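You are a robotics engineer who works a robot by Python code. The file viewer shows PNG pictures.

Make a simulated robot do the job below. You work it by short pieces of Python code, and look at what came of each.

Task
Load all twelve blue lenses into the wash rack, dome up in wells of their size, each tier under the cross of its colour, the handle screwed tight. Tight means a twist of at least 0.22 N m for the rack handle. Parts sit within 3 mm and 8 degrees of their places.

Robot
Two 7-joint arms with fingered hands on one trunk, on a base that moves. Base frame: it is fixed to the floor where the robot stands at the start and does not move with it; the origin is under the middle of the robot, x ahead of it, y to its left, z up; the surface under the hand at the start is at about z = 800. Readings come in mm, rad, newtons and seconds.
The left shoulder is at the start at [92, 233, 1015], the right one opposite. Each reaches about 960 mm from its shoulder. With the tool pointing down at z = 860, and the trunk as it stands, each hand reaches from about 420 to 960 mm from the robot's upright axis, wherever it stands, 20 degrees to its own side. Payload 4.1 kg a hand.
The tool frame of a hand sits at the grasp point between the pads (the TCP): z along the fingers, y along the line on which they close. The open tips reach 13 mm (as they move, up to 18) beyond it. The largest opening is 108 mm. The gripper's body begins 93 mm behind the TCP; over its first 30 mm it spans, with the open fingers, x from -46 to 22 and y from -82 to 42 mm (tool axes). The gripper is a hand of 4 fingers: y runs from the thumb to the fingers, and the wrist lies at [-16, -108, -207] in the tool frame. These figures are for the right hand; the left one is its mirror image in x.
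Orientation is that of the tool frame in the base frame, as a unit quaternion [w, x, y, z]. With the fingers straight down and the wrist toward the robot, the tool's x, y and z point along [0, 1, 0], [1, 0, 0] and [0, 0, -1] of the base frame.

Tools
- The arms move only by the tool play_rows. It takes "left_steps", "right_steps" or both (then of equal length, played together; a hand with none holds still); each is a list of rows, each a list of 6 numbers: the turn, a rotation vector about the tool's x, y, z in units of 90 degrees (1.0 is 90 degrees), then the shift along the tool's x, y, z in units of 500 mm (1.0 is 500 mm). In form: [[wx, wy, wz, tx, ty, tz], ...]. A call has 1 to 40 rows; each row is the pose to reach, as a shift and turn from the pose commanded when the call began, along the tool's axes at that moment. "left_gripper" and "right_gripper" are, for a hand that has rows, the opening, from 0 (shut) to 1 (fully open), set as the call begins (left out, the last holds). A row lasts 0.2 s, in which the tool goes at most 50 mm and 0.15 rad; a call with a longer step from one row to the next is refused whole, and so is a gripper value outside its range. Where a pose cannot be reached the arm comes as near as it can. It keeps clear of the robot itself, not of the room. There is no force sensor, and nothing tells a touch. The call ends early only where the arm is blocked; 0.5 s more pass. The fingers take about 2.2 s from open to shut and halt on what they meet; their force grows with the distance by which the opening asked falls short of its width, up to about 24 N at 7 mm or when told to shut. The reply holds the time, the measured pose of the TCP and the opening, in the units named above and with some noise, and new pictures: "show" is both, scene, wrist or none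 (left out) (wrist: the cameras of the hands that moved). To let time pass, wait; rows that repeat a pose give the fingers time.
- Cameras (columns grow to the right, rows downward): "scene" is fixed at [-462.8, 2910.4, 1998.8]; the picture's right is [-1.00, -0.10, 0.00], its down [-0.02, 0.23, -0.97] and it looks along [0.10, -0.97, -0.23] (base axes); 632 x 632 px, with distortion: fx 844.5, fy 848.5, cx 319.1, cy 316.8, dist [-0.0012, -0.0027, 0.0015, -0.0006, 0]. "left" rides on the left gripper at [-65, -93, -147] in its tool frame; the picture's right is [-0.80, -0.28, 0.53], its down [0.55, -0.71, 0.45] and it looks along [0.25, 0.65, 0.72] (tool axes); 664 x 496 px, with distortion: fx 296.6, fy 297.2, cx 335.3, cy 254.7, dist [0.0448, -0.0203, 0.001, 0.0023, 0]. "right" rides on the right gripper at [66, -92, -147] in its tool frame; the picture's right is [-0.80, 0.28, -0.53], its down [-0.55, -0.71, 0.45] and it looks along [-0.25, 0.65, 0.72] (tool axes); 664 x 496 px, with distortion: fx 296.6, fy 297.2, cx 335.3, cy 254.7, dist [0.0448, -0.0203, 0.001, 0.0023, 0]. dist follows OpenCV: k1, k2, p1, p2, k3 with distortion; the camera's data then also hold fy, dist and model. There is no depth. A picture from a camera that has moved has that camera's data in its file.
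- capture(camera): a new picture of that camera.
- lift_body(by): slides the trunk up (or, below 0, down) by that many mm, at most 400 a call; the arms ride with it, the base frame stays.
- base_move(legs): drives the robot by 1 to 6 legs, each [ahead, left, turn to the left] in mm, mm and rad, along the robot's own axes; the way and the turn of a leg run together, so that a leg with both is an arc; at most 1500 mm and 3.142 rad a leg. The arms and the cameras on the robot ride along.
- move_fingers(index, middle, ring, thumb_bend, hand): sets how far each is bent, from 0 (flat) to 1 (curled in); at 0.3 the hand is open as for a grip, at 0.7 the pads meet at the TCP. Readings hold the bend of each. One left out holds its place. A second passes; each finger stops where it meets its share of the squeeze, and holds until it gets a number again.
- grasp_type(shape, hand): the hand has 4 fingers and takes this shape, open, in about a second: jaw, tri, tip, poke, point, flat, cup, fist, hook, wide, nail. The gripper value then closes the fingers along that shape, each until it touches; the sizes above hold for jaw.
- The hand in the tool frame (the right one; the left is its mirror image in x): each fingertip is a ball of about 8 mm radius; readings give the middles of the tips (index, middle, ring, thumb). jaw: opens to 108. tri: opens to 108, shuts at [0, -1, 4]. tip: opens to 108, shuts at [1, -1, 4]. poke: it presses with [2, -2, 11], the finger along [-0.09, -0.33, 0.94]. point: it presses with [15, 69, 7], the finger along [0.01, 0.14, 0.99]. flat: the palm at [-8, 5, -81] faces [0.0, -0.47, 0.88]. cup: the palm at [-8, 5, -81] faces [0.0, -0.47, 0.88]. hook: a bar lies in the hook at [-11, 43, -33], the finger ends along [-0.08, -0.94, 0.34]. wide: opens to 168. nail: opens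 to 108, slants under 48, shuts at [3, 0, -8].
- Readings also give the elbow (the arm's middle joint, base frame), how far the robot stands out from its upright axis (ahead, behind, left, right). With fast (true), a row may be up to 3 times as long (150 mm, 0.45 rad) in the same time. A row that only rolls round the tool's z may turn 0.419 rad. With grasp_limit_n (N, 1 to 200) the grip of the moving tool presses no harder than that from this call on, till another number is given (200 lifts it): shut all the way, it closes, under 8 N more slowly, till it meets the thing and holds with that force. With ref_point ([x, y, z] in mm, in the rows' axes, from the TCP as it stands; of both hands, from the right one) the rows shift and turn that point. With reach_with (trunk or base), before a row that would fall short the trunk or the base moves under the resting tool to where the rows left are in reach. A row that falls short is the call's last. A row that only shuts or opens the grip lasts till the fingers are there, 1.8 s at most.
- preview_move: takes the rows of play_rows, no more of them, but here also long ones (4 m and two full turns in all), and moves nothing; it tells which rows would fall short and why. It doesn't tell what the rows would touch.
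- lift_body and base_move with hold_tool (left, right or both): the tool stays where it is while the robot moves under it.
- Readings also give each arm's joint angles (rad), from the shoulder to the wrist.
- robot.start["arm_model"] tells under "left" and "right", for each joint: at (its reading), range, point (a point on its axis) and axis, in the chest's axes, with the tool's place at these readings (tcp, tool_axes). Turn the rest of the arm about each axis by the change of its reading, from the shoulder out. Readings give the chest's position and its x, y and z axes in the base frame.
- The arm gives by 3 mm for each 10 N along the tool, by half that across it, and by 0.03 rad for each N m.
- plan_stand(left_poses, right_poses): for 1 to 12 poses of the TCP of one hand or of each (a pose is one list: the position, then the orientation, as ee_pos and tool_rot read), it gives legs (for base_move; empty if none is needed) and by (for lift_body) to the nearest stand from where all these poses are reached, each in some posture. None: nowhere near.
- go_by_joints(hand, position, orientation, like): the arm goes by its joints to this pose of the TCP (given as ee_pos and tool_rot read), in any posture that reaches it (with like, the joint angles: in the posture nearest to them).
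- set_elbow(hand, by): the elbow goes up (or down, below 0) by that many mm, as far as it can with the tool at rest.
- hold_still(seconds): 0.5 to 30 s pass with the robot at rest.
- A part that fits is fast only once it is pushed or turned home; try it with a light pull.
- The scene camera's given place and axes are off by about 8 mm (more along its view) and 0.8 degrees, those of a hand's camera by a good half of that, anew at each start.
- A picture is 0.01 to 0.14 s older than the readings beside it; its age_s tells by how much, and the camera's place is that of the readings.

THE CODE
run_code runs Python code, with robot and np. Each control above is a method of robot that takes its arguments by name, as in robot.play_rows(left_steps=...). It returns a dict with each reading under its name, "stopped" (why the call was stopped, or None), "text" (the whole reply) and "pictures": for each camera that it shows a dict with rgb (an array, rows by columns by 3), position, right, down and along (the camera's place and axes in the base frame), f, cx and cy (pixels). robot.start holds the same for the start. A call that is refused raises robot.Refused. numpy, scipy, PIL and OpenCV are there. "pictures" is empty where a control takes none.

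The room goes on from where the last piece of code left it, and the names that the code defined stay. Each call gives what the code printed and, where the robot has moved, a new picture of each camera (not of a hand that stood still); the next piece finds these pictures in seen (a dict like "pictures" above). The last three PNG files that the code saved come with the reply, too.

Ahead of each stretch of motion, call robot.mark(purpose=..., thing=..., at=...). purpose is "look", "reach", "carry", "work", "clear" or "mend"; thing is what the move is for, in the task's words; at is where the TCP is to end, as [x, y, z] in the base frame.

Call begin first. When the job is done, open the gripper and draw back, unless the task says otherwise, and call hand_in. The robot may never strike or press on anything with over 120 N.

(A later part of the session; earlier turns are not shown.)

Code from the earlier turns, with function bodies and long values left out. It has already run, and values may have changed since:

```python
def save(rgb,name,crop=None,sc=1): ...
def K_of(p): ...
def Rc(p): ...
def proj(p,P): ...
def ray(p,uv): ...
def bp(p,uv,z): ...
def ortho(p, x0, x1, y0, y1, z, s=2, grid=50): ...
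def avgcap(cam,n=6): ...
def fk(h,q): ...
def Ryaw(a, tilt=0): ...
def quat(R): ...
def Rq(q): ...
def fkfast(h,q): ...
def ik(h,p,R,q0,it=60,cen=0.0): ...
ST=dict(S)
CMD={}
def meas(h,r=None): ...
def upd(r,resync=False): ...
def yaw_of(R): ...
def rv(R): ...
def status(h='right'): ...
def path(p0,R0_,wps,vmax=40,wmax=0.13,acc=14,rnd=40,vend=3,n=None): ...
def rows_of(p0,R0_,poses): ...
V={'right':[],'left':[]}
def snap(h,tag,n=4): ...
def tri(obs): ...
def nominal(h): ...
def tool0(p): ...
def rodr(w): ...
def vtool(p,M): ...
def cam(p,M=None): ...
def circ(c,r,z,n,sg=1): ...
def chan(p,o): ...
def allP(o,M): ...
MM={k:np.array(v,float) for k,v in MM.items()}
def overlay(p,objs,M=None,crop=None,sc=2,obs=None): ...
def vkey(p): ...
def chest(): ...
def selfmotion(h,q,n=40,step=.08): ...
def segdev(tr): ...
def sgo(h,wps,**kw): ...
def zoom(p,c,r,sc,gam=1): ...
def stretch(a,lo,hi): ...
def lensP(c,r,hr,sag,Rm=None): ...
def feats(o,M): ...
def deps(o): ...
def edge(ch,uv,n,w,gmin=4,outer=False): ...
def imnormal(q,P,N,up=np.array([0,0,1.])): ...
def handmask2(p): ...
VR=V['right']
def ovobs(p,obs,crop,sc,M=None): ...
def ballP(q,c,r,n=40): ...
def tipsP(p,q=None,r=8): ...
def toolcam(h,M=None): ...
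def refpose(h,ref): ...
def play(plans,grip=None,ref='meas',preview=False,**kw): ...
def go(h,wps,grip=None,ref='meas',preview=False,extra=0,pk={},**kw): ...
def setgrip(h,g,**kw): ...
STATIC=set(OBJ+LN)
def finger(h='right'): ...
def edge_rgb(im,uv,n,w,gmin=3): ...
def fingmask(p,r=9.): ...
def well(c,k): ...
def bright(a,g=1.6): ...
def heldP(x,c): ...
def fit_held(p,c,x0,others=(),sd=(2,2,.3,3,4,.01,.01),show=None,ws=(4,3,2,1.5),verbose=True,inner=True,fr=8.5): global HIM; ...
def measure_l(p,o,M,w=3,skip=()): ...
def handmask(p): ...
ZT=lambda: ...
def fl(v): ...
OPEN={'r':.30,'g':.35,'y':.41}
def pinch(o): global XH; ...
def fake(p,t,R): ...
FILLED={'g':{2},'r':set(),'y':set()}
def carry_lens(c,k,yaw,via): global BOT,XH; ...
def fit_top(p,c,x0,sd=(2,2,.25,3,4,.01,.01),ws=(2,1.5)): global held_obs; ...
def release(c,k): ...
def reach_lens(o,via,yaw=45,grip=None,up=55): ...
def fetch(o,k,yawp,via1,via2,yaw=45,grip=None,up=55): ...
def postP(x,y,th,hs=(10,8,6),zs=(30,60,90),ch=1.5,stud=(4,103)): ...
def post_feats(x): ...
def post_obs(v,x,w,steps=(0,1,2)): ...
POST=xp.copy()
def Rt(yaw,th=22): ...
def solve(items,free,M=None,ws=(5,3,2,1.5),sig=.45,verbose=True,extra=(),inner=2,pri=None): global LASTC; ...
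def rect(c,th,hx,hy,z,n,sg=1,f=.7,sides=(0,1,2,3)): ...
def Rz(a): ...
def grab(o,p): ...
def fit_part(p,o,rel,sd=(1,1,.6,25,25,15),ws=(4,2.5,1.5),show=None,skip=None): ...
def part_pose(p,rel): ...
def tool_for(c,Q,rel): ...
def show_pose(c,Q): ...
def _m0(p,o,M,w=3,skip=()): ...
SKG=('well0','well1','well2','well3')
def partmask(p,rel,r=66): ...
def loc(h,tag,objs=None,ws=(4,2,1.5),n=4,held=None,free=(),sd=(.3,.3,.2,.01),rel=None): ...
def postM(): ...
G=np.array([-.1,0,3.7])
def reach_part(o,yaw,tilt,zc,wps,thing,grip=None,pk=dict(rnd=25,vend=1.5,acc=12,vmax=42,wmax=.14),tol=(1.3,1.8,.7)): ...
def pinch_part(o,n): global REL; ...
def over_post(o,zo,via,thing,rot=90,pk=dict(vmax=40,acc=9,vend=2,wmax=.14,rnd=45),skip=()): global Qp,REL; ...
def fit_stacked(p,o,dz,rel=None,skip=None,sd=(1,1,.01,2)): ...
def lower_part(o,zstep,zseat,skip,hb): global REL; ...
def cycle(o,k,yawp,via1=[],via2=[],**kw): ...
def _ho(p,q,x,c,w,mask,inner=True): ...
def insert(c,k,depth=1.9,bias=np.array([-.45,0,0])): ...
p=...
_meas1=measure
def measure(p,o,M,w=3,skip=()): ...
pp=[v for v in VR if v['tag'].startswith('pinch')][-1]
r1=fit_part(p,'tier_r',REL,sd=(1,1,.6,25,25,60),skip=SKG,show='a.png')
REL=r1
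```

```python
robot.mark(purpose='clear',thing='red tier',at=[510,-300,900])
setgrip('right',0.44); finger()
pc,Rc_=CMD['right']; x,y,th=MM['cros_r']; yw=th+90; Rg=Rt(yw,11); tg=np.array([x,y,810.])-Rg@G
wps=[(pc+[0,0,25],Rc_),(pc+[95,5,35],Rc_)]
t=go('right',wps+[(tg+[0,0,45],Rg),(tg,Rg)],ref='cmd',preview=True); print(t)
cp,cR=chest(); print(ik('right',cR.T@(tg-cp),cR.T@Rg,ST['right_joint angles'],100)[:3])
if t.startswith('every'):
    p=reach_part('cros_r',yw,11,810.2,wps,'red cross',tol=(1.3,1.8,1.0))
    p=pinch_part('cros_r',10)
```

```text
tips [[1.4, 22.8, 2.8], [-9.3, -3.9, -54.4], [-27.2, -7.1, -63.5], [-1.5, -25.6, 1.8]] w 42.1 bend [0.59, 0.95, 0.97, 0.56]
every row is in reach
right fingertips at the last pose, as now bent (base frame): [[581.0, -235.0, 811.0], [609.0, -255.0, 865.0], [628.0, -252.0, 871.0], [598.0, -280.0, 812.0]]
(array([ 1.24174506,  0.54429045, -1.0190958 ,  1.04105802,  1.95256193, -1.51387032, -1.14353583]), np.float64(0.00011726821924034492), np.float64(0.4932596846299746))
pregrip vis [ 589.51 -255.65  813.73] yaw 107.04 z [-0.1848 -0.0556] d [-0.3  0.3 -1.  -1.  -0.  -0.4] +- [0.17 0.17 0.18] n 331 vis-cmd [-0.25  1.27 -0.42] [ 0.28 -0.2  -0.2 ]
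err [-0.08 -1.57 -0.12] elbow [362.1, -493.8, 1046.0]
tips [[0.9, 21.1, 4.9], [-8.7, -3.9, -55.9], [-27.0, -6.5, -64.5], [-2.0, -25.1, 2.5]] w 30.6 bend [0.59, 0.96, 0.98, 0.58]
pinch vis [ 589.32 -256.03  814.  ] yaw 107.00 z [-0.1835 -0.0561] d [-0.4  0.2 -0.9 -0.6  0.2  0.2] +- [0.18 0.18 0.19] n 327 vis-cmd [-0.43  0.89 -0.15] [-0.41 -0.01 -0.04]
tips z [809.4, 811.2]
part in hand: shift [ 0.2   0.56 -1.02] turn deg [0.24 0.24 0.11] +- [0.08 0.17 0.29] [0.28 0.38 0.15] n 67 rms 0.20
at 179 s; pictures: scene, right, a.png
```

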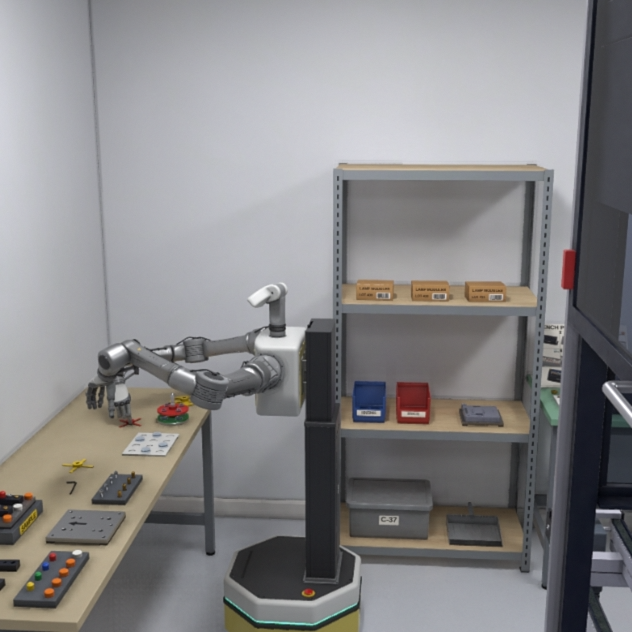

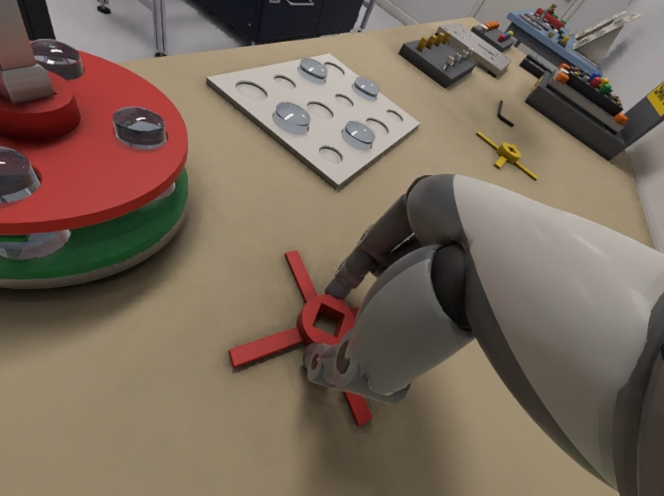

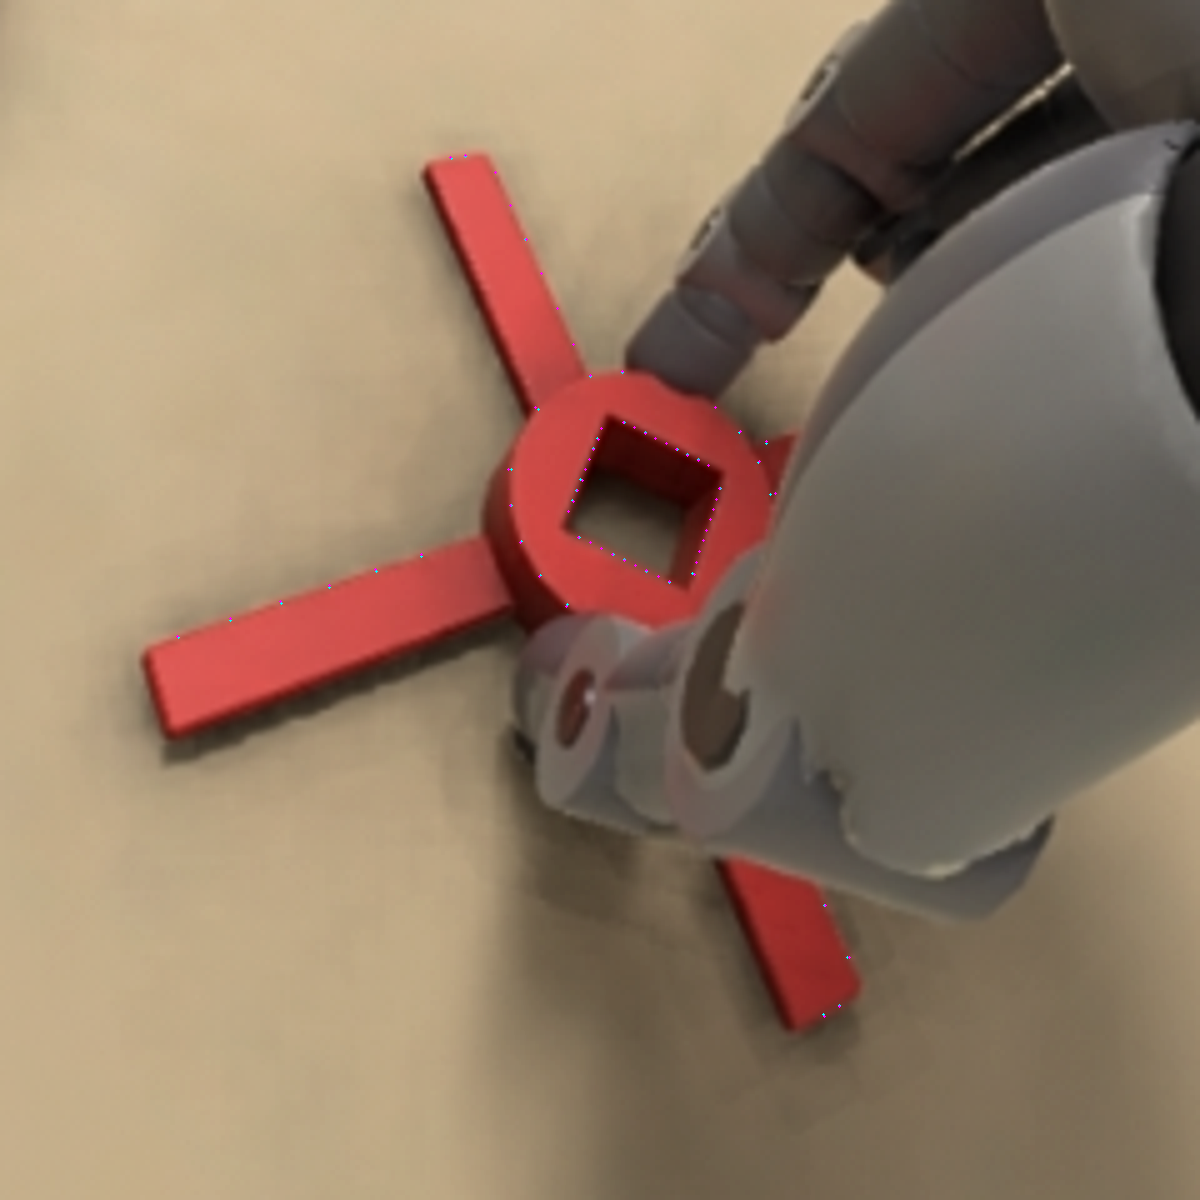

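```python
def fit_stacked(p,o,dz,skip=None,sd=(.3,.3,.01,2)):
    M=MM; px,py,pa=POST[:3]; M[o]=np.array([px,py,pa,dz]); mu=M[o].copy()
    sk=skip if skip is not None else (SKG+('sq','rimb','hub','nowell') if o.startswith('tier') else ('sq',))
    solve([(p,o,sk)],[o],ws=(4,2,1.5),verbose=0,pri={o:(mu,sd)}); print(o,np.round(M[o],2),'+-',np.round(LASTC[0][o],2),LASTC[1:])
fit_stacked(p,'tier_r',45.)
pc,Rc_=CMD['right']
p=over_post('cros_r',937.,[(np.array([575,-262,965.]),Rc_)],'red cross',rot=0)
```

```text
tier_r [ 422.79 -302.28    3.63   45.15] +- [0.18 0.19 0.01 0.22] (20, np.float64(0.1771195151708597))
tips [[0.3, 20.8, 4.5], [-8.7, -1.9, -64.2], [-27.0, -4.0, -71.0], [-1.8, -24.1, 3.3]] w 30.3 bend [0.59, 1.0, 1.0, 0.57]
elbow [264.3, -667.9, 1105.8] [ 1.13  1.09 -0.87  2.03  2.05 -1.27 -0.47]
overpost vis [ 423.97 -301.26  938.23] yaw 94.31 z [-0.198  -0.0112] d [ 0.2  0.1 -0.1 -0.2 -0.1 -0.1] +- [0.22 0.38 0.32] n 96 vis-cmd [ 0.44 -0.38 -1.05]
part in hand: shift [-0.56  0.   -0.08] turn deg [0.02 0.07 1.06] +- [0.1  0.19 0.34] [0.42 0.43 0.23] n 50 rms 0.24
part at [ 423.78 -303.    936.03] angle 2.89 tilt [0.06 0.06]
at 183 s; pictures: scene, right, a.png
```

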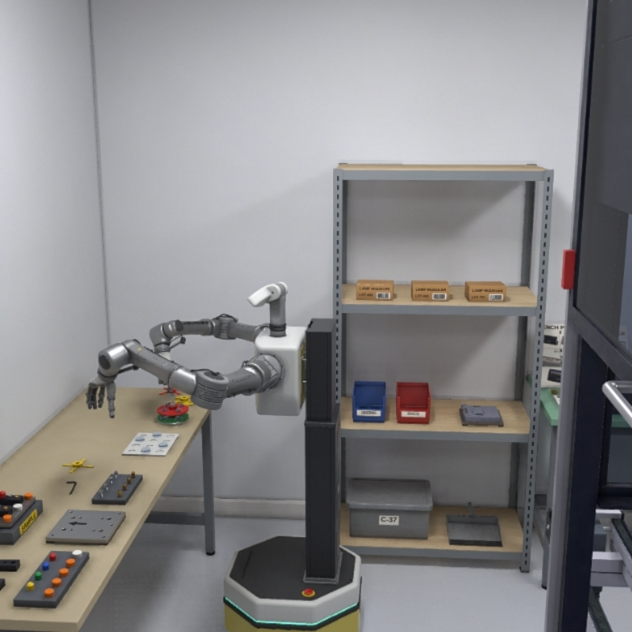

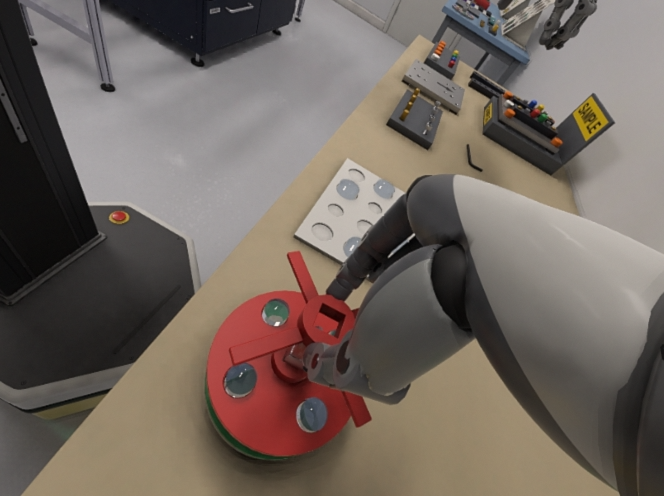

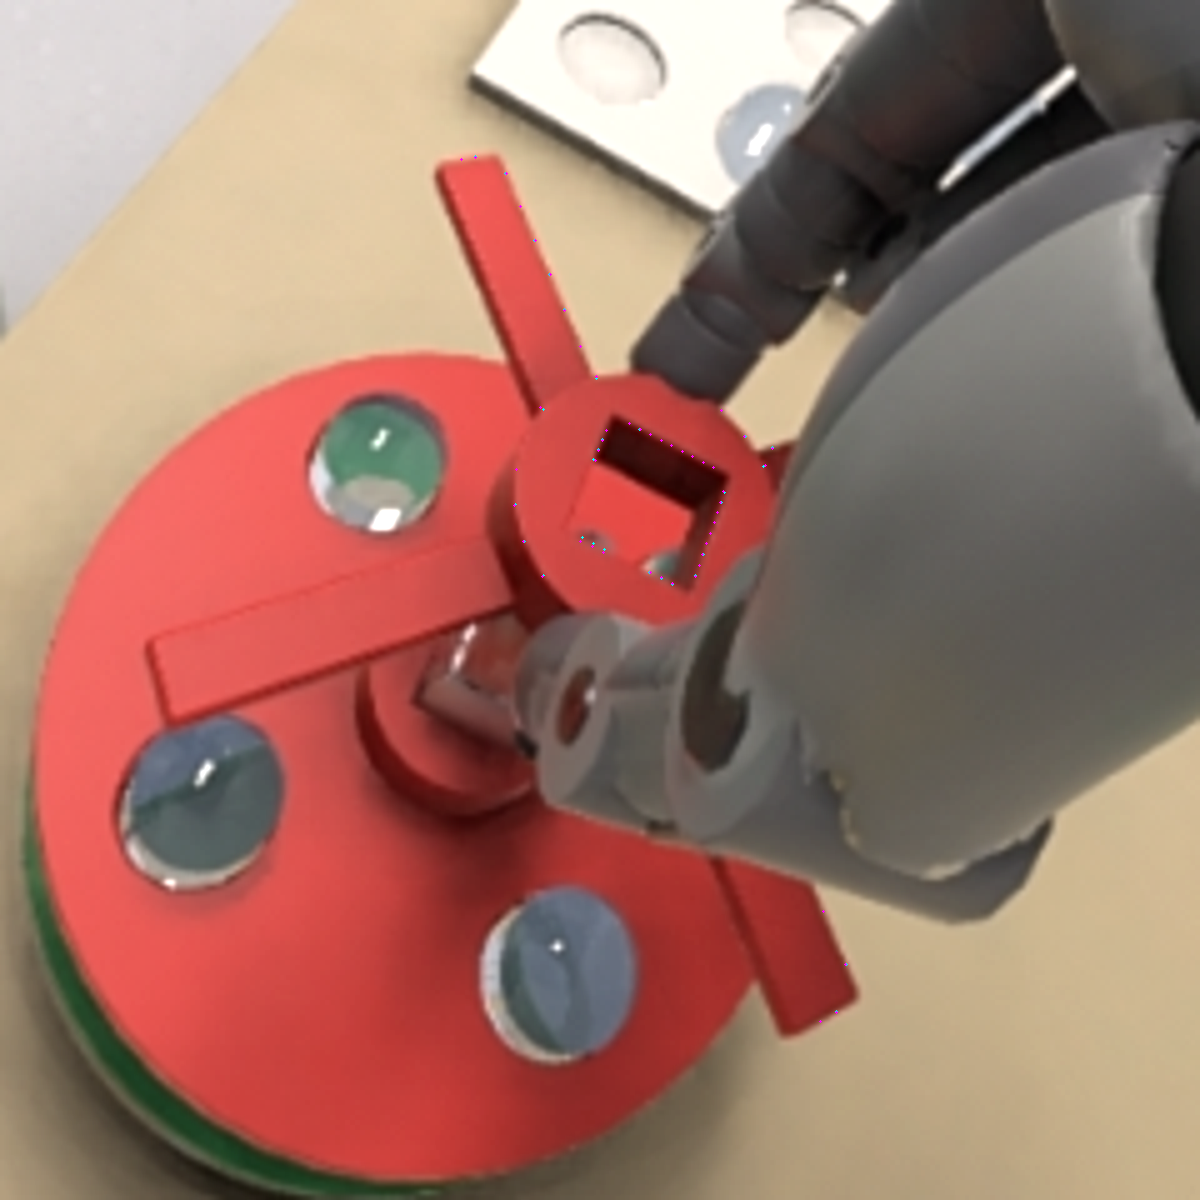

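```python
STACK=set()
def loc(h,tag,objs=None,ws=(4,2,1.5),n=4,held=None,free=(),sd=(.3,.3,.2,.01),rel=None):
    p=snap(h,tag+'_%d'%len(V[h]),n); p['held']=held
    if rel is not None: p['mask']=partmask(p,rel,MASKR)
    it=[(p,o,tuple('well%d'%k for k in FILLED[o[5]]) if o.startswith('tier') else ()) for o in (objs or STATIC)]+[(p,o,SKG+('sq','hub','nowell','rimb')) for o in STACK]
    pri={o:(MM[o].copy(),list(sd)[:len(MM[o])]) for o in free}
    ob=solve(it,['views']+list(free),ws=ws,verbose=0,pri=pri); p['obs']=ob; p['items']=it; t,R=vtool(p,MM); p['mask']=None
    print(tag,'vis',np.round(t,2),'yaw %.2f'%yaw_of(R),'z',np.round(R[:2,2],4),'d',np.round(MM[vkey(p)],1),'+-',np.round(LASTC[0][vkey(p)][:3],2),'n',sum(len(o[2]) for o in ob),'vis-cmd',np.round(t-CMD[h][0],2),*[np.round(MM[o]-pri[o][0],2) for o in free]); return p
MM['tier_r'][:2]=POST[:2]+[0,.15]; STACK={'tier_r'}; MASKR=20
e=lower_part('cros_r',877.7,865.4,(),10.5)
```

```text
onpost vis [ 423.41 -301.89  896.96] yaw 94.84 z [-0.1921 -0.0137] d [ 0.2  0.6 -0.2  0.   0.2  1.1] +- [0.1  0.13 0.19] n 124 vis-cmd [ 0.77 -1.39  2.51]
part in hand: shift [ 0.28  0.37 -0.35] turn deg [-0.15  0.66  0.2 ] +- [0.13 0.18 0.31] [0.37 0.5  0.21] n 19 rms 0.30
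part at [ 423.   -304.01  895.1 ] angle 3.22 tilt [-0.93 -0.09]
offset [-0.19  1.36  0.  ] 0.41
tips [[0.9, 19.1, 4.1], [-8.7, -1.9, -64.2], [-27.0, -4.0, -71.0], [-1.9, -25.9, 2.7]] w 31.2 bend [0.61, 1.0, 1.0, 0.56]
seat vis [ 423.46 -299.25  877.22] yaw 95.26 z [-0.1917 -0.0165] d [-0.1  0.4 -0.4 -0.8  0.2  1. ] +- [0.08 0.12 0.17] n 178 vis-cmd [ 1.08 -0.16  2.48]
part in hand: shift [ 0.26  1.12 -0.09] turn deg [-0.26 -0.12 -1.11] +- [0.16 0.26 0.46] [0.4  0.67 0.2 ] n 17 rms 0.25
part at [ 422.94 -302.51  875.45] angle 4.75 tilt [-0.81 -0.27]
underside 864.9 want 865.4
at 187 s; pictures: scene, right, a.png
```

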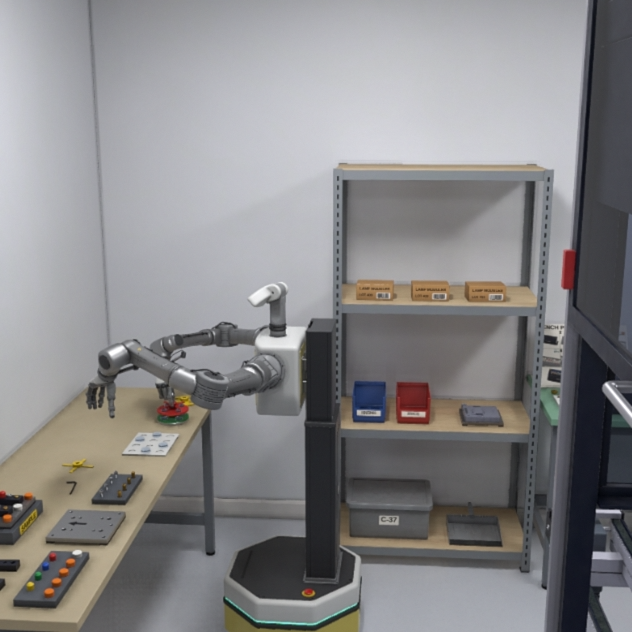

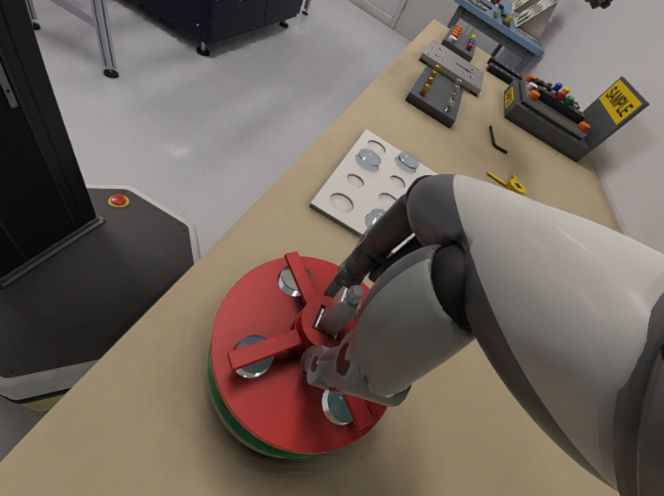

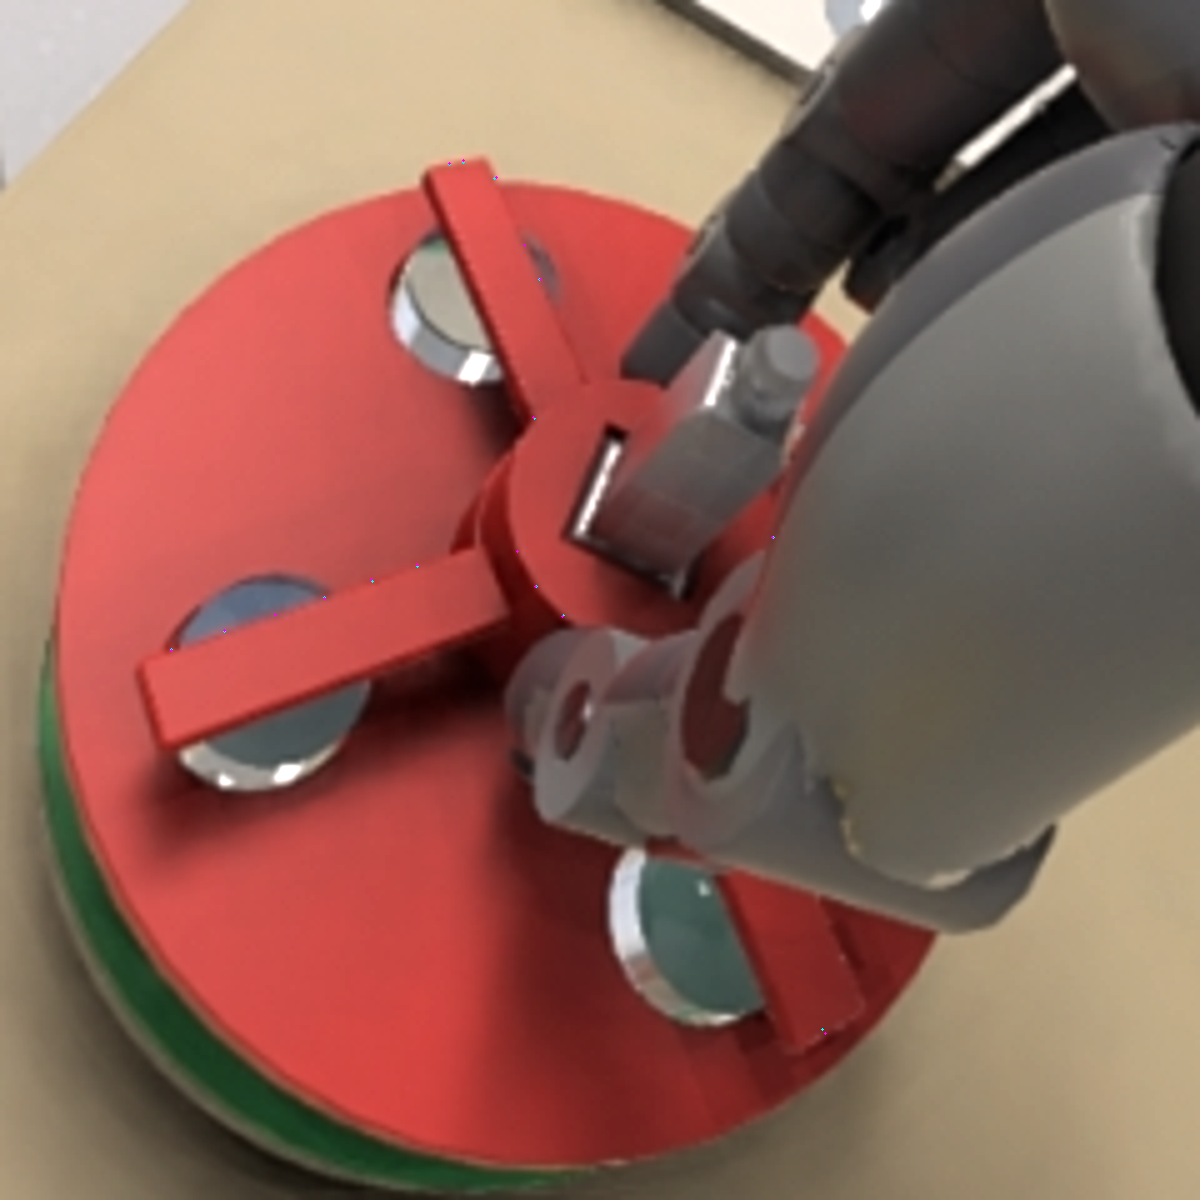

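```python
robot.mark(purpose='clear',thing='red cross',at=[470,-190,915])
setgrip('right',0.44); finger()
pc,Rc_=CMD['right']
sgo('right',[(pc+[0,0,62],Rc_),([445,-190,925],Rt(110,3))],ref='cmd',pk=dict(rnd=18,vend=4,acc=14))
p=loc('right','away'); save(bright(p['rgb'],1.1),'c.png',(100,250,460,496),3)
upd(robot.grasp_type(shape='nail',hand='right'))
p=fetch('lens_y13',0,130,[],[([520,-200,915],Ryaw(122)),([535,-380,915],Ryaw(126))],yaw=118,grip=OPEN['y'],up=0)
```

```text
tips [[0.1, 30.9, 3.5], [-9.9, -4.6, -52.0], [-27.4, -7.8, -58.9], [-3.0, -32.4, 3.2]] w 48.0 bend [0.52, 0.93, 0.95, 0.52]
away vis [ 444.81 -189.42  927.71] yaw 110.01 z [-0.0489 -0.0219] d [-1.1  0.4 -0.2 -0.2  0.1 -0.1] +- [0.1  0.11 0.23] n 109 vis-cmd [-0.19  0.58  2.71]
pre vis [ 438.99 -111.61  809.44] yaw 118.10 z [ 0.002  -0.0001] d [-0.9 -0.3 -0.4 -0.4  0.1 -0.2] +- [0.08 0.13 0.15] n 53 vis-cmd [-0.11  1.84  0.76]
err tool [ 0.77 -1.68  1.46] elbow [346.8, -508.6, 1016.9] [ 1.13  0.57 -1.09  1.81  1.69 -1.2  -0.75]
pre2 vis [ 439.43 -113.54  808.36] yaw 118.08 z [0.0026 0.0003] d [-0.2  0.6  0.2 -0.1  0.1 -0. ] +- [0.08 0.13 0.15] n 53 vis-cmd [0.22 1.76 1.15]
err tool [0.25 0.22 0.38]
tips [[1.9, 22.9, -8.0], [-8.8, -4.3, -53.8], [-26.7, -8.0, -62.3], [0.0, -23.7, -8.8]] w 30.6 bend [0.67, 0.95, 0.97, 0.29]
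pinch vis [ 439.63 -113.84  807.84] yaw 118.06 z [ 0.002  -0.0003] d [-0.9  1.  -0.  -0.2  0.3 -0.3] +- [0.09 0.12 0.14] n 50 vis-cmd [0.42 1.46 0.63]
expected in hand [ 1.07  0.88 -8.11  0.    0.   12.    0.  ]
tips [[1.9, 22.9, -8.0], [-8.2, -3.2, -58.8], [-27.6, -5.8, -67.3], [0.0, -23.7, -8.8]] w 30.3 bend [0.67, 0.98, 1.0, 0.29]
near vis [ 449.04 -497.89  814.46] yaw 129.82 z [-0.0037  0.0004] d [ 0.2 -0.1 -0.2 -0.7 -0.3 -0. ] +- [0.23 0.26 0.09] n 132 vis-cmd [-0.88 -0.92  0.74] [-0.06  0.03  0.05]
held [ 1.52  0.13 -8.05  0.46 -0.78 12.   -0.  ] +- [0.1  0.16 0.24 0.67 0.65 0.01 0.01] n [38] rms 0.25 bottom [1.36 0.03 3.95] mid [ 1.  -0.4 -8.4]
lens bottom - well [-0.64 -1.56  3.89] elbow [214.7, -703.3, 1058.3]
at 199 s; pictures: scene, right, c.png, a.png
```

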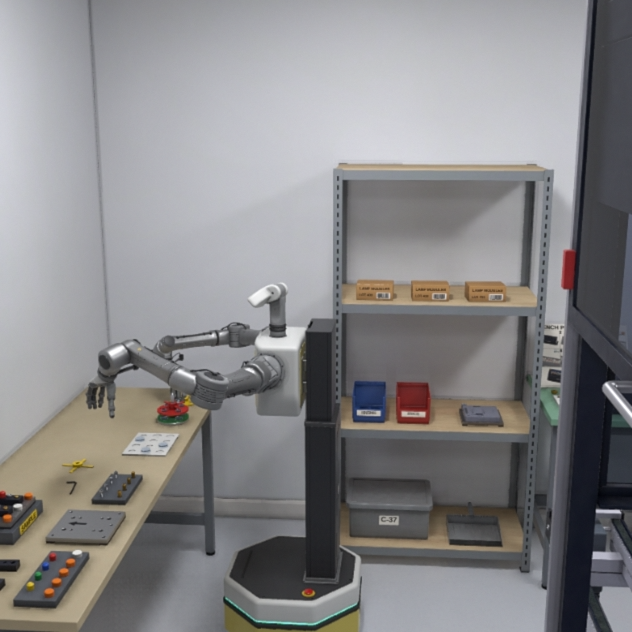

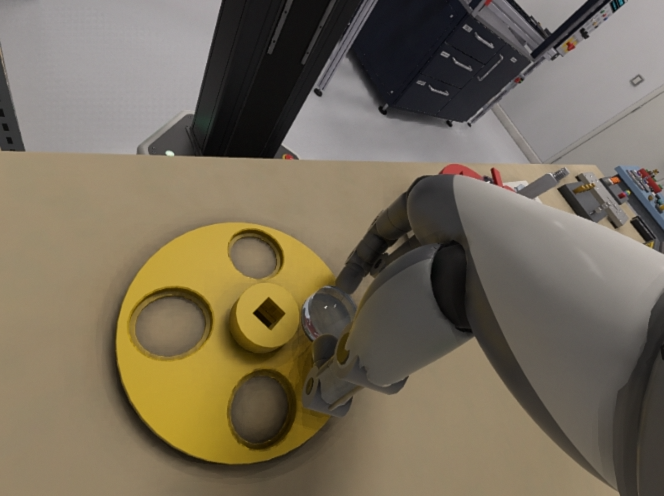

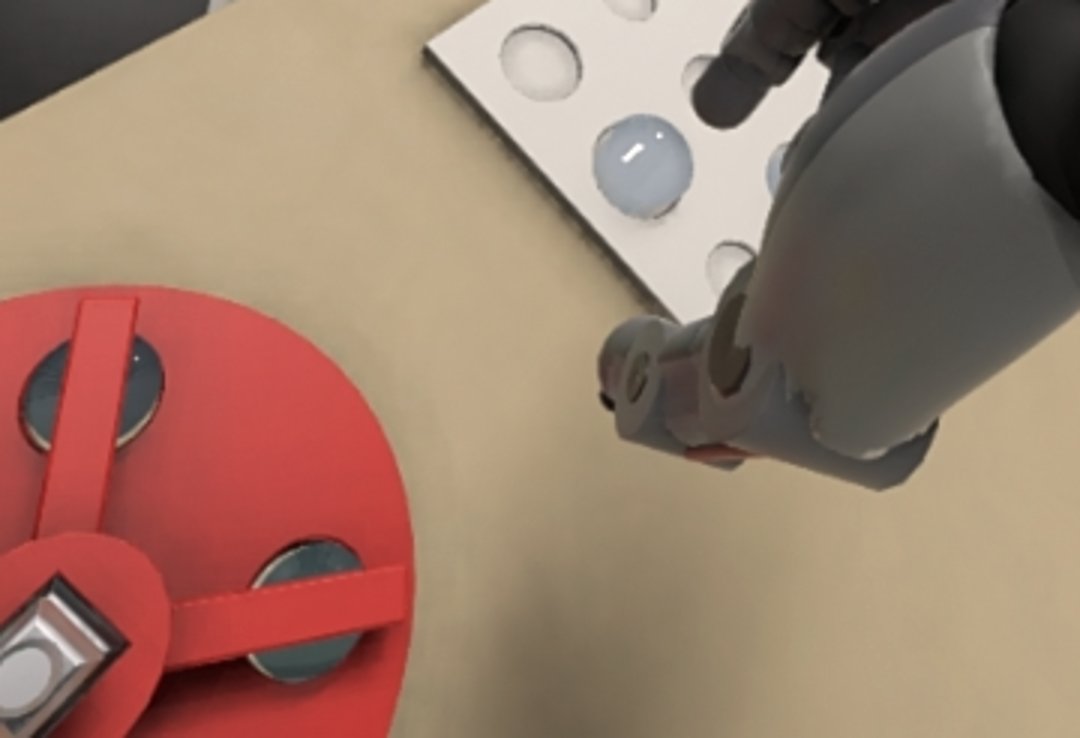

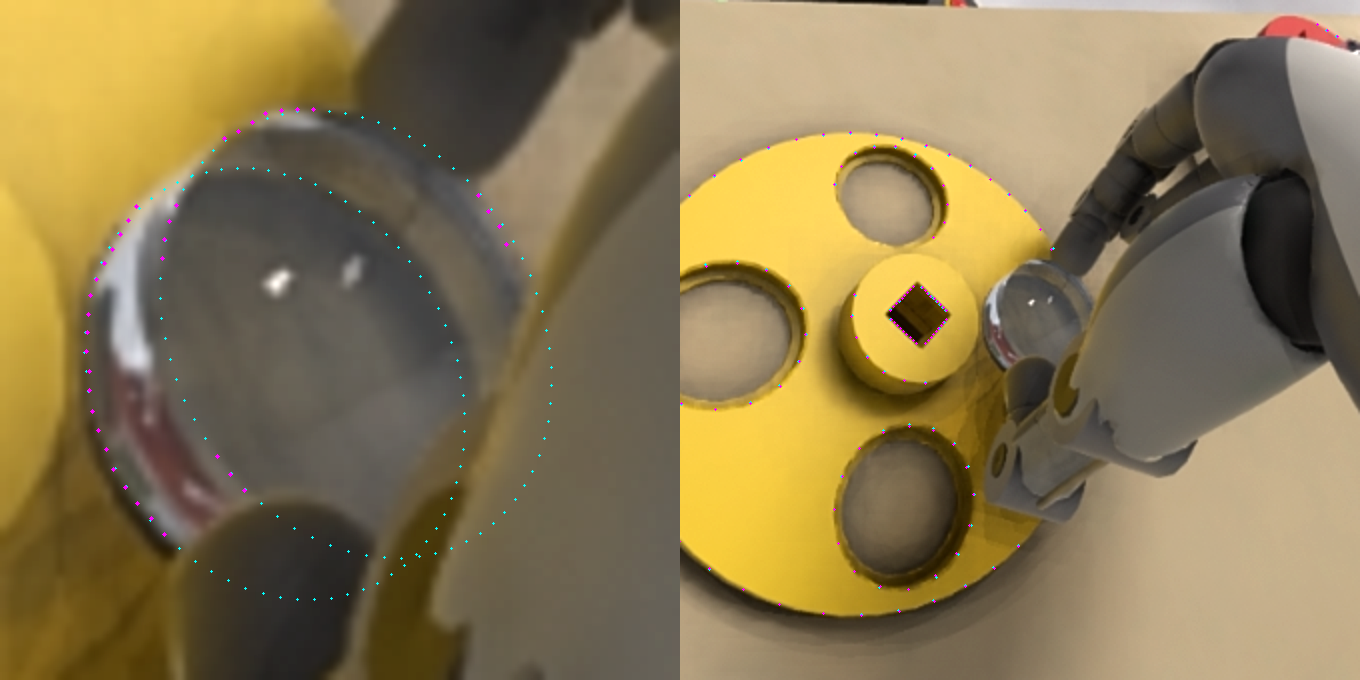

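```python
import inspect
ok=insert('y',0,2.3); print(ok)
if ok: release('y',0)
```

```text
tips [[2.3, 23.1, -7.3], [-8.2, -3.2, -58.8], [-27.6, -5.8, -67.3], [0.0, -23.7, -8.8]] w 30.3 bend [0.68, 0.98, 1.0, 0.29]
in vis [ 449.57 -495.27  807.7 ] yaw 129.84 z [-0.0042 -0.0001] d [-0.4  0.5  0.8 -0.7 -0.3 -0.2] +- [0.2  0.25 0.09] n 132 vis-cmd [-0.55  0.14  0.17] [ 0.33 -0.08  0.09]
held [ 1.82 -0.09 -8.05  0.27  0.35 12.   -0.  ] +- [0.12 0.2  0.25 0.73 0.89 0.01 0.01] n [21] rms 0.18 bottom [ 1.89 -0.15  3.95] mid [ 1.2 -0.3 -8. ]
lens bottom - well [-0.67  0.63 -2.86] tilt 0.5 shift in pinch [ 0.29 -0.22 -0.01 -0.19  1.13]
True
rel vis [ 449.79 -495.4   807.9 ] yaw 129.85 z [-0.0041  0.    ] d [-0.2  0.4  0.9 -0.7 -0.3  0. ] +- [0.2  0.25 0.09] n 131 vis-cmd [-0.34  0.01  0.38] [ 0.2  -0.05 -0.03]
held [ 2.25 -1.24 -6.28 -3.53  0.84 12.    0.  ] +- [0.22 0.38 0.61 0.61 0.79 0.01 0.01] n [43] rms 0.30 bottom [ 2.42 -0.5   5.69] mid [-0.3 -0.2 -8.2]
seated: rim top - well [-0.21 -0.52  7.57] tilt 3.8
at 202 s; pictures: scene, right, b.png, c.png
```

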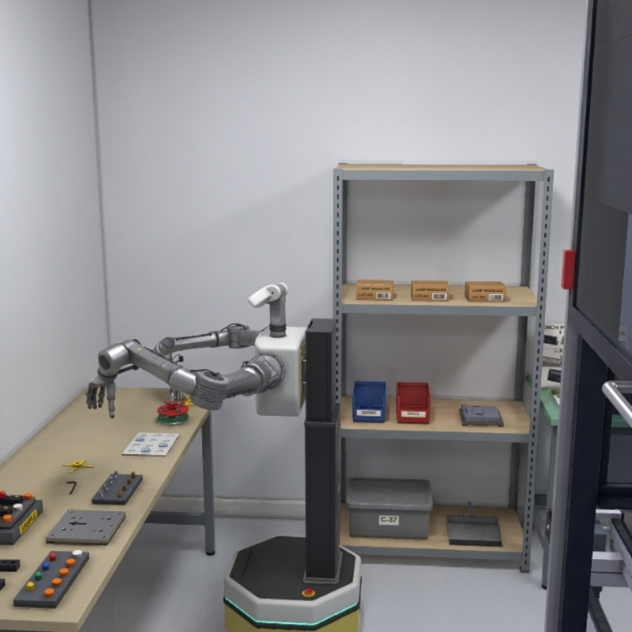

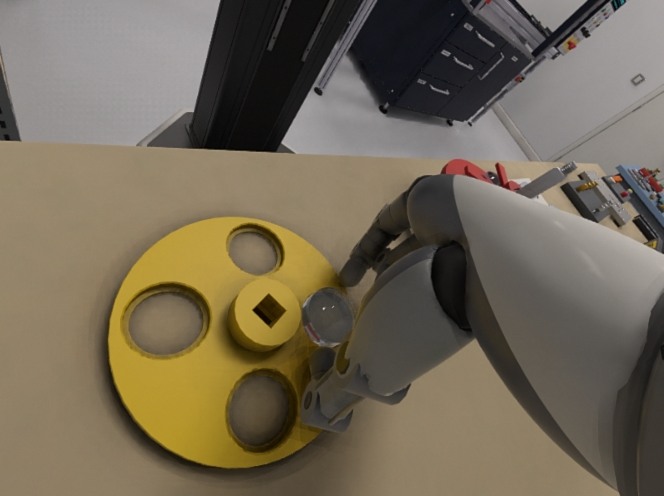

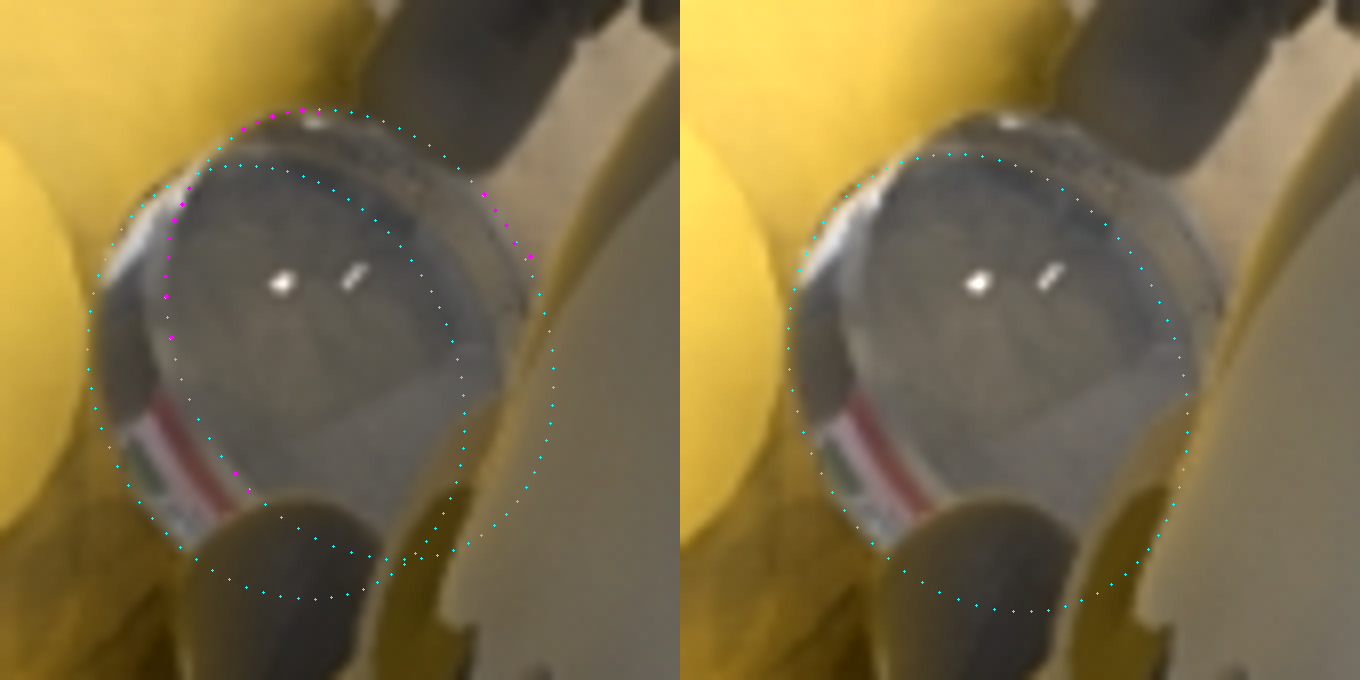

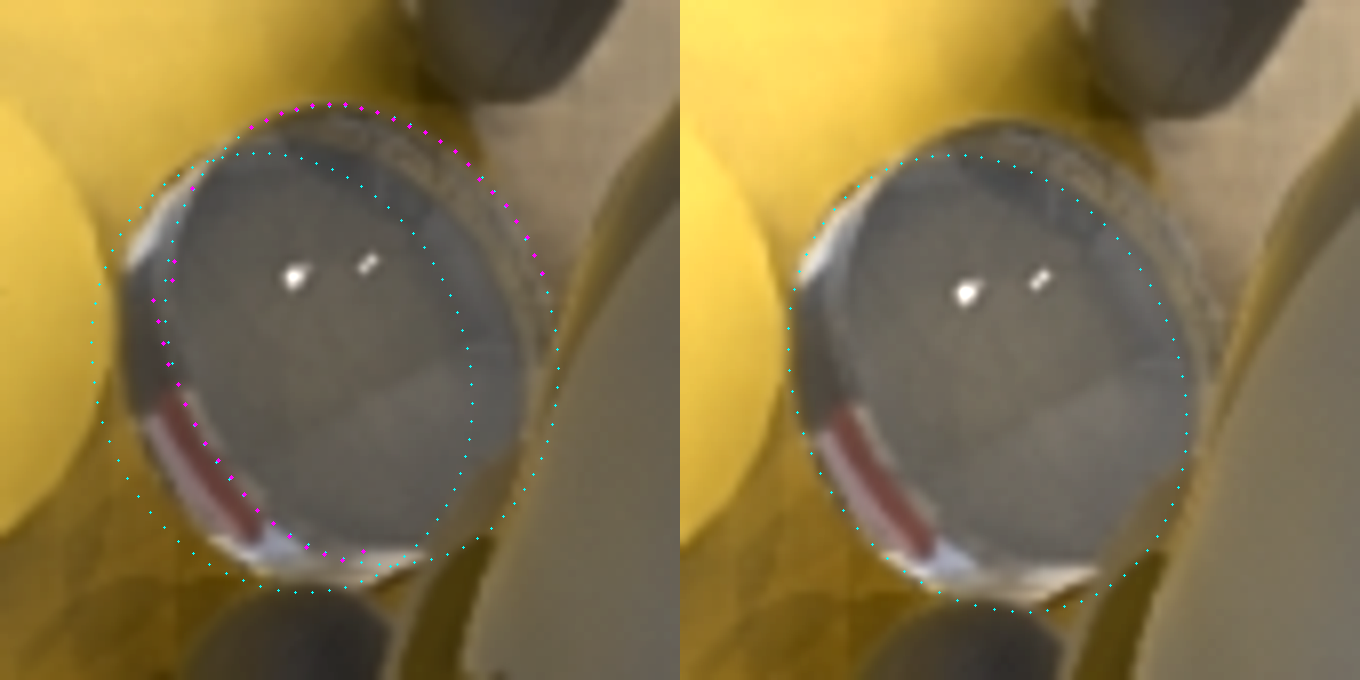

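```python
cycle('lens_y01',2,130,via1=[([535,-380,915],Ryaw(126)),([520,-200,915],Ryaw(122))],via2=[([520,-200,915],Ryaw(122)),([535,-380,915],Ryaw(126))],yaw=119)
```

```text
pre vis [384.54 -10.16 811.72] yaw 119.00 z [-0.0039 -0.0013] d [-0.3 -0.5 -0.1 -0.   0.  -0.2] +- [0.08 0.09 0.19] n 19 vis-cmd [-1.53  0.04  3.04]
err tool [-1.34 -0.78  3.73] elbow [361.1, -434.2, 1013.1] [ 1.21  0.38 -1.18  1.82  1.58 -1.12 -0.54]
pre2 vis [385.4   -9.76 808.54] yaw 118.99 z [-0.0043 -0.001 ] d [-0.5 -0.6  0.  -0.1  0.2 -0.4] +- [0.08 0.09 0.2 ] n 18 vis-cmd [-2.22  0.47  3.6 ]
err tool [-0.38 -0.71  0.56]
tips [[0.8, 23.4, -7.8], [-8.5, -4.5, -51.2], [-27.1, -7.4, -59.7], [-0.1, -24.1, -8.7]] w 32.8 bend [0.67, 0.93, 0.95, 0.3]
pinch vis [386.44  -9.72 807.81] yaw 118.93 z [-0.0034 -0.0011] d [-0.1 -0.  -0.4 -0.   0.1 -0.1] +- [0.09 0.11 0.28] n 11 vis-cmd [-1.18  0.51  2.87]
expected in hand [ 1.38  0.06 -8.13  0.    0.   12.    0.  ]
tips [[1.3, 22.5, -8.1], [-8.9, -3.2, -60.4], [-27.5, -6.5, -69.1], [-0.1, -24.1, -8.7]] w 29.0 bend [0.68, 0.98, 1.0, 0.28]
near vis [ 423.68 -579.27  813.68] yaw 129.87 z [-0.0068  0.0017] d [-0.3  0.7  0.   0.1  0.1  0.2] +- [0.24 0.28 0.18] n 41 vis-cmd [ 1.46 -2.26 -0.01] [ 0.05 -0.22 -0.06]
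held [ 2.42 -0.46 -7.96  2.06 -1.35 12.   -0.  ] +- [0.11 0.17 0.24 0.67 0.64 0.01 0.01] n [44] rms 0.34 bottom [ 2.14 -0.9   4.03] mid [ 0.6 -0.8 -8.4]
lens bottom - well [ 1.6  -3.85  3.04] elbow [174.7, -729.0, 1081.9]
HOLD [ 1.59535808 -3.85343101  3.03736663] [ 2.41843001 -0.46367222 -7.95952354  2.06441547 -1.34955751 11.99897839 -0.00124424]
at 212 s; pictures: scene, right, a.png
```

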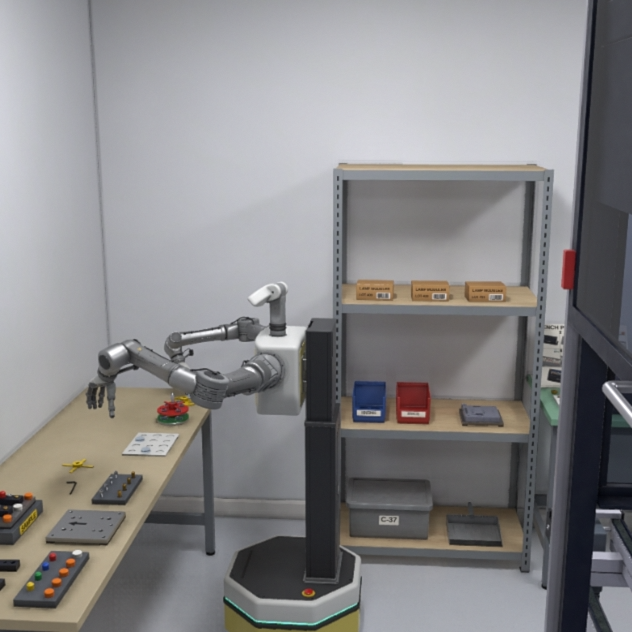

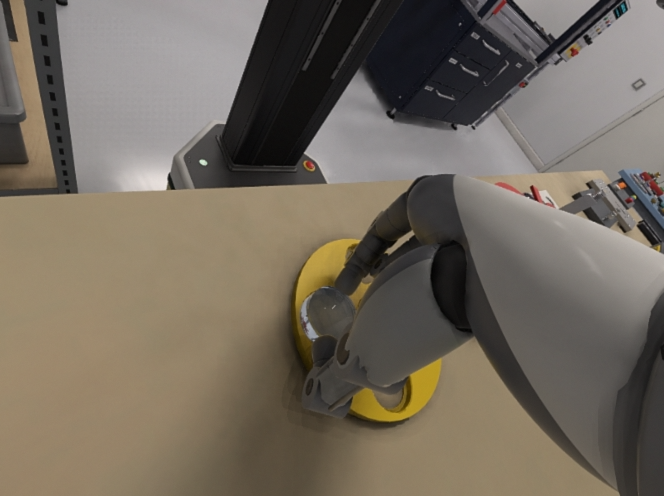

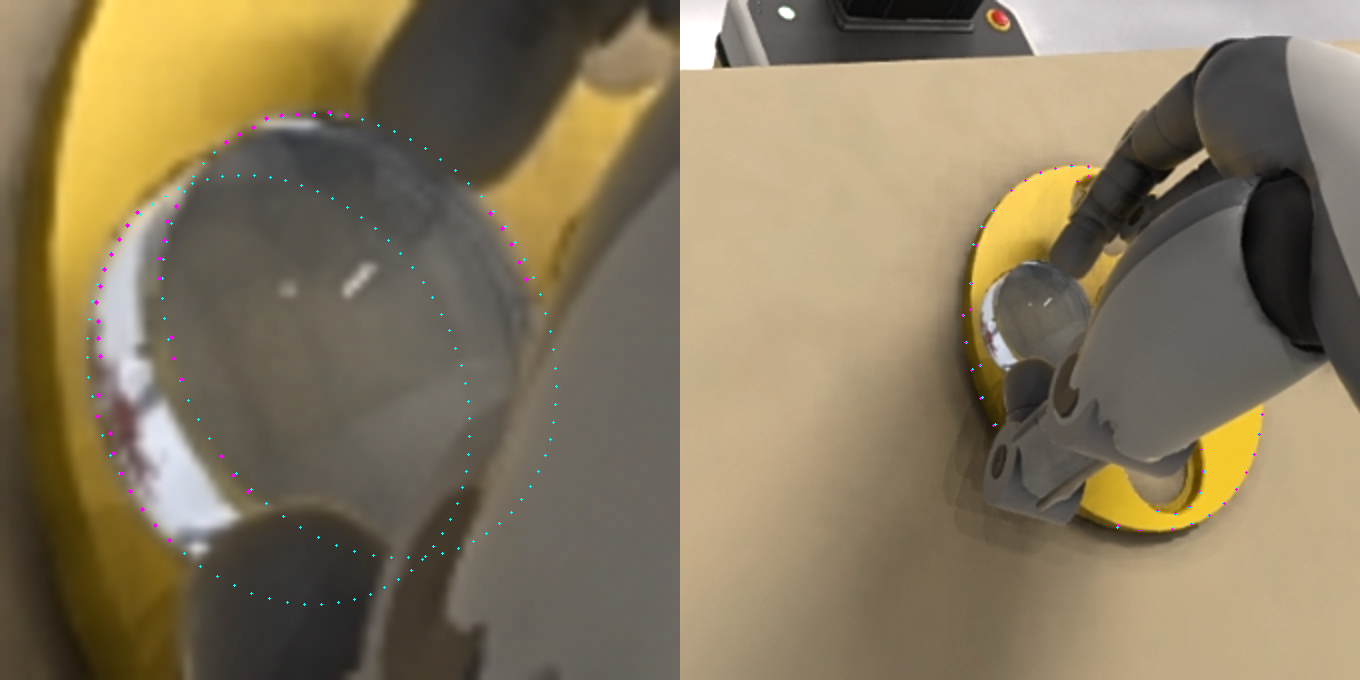

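```python
p=VR[-1]; x,y,th=MM['tier_y'][:3]; zt=MM['z0'][0]+MM['T'][0]
C=[circ(np.array([x,y,0]),63.5,zt,180)[0],circ(np.array([x,y,0]),63.5,800.6,180)[0]]+[circ(well('y',k),17.7,zt,60)[0] for k in range(4)]
save(bright(overlay(p,C,crop=(280,225,460,435),sc=6),1.3),'a.png')
print(MM['T'],MM['tier_y'])
```

```text
[ 5.22076497 18.62094491 63.54562959 17.17014434 42.38732418] [ 435.08786255 -537.49411885   25.57735143]
at 212 s; pictures: a.png
```

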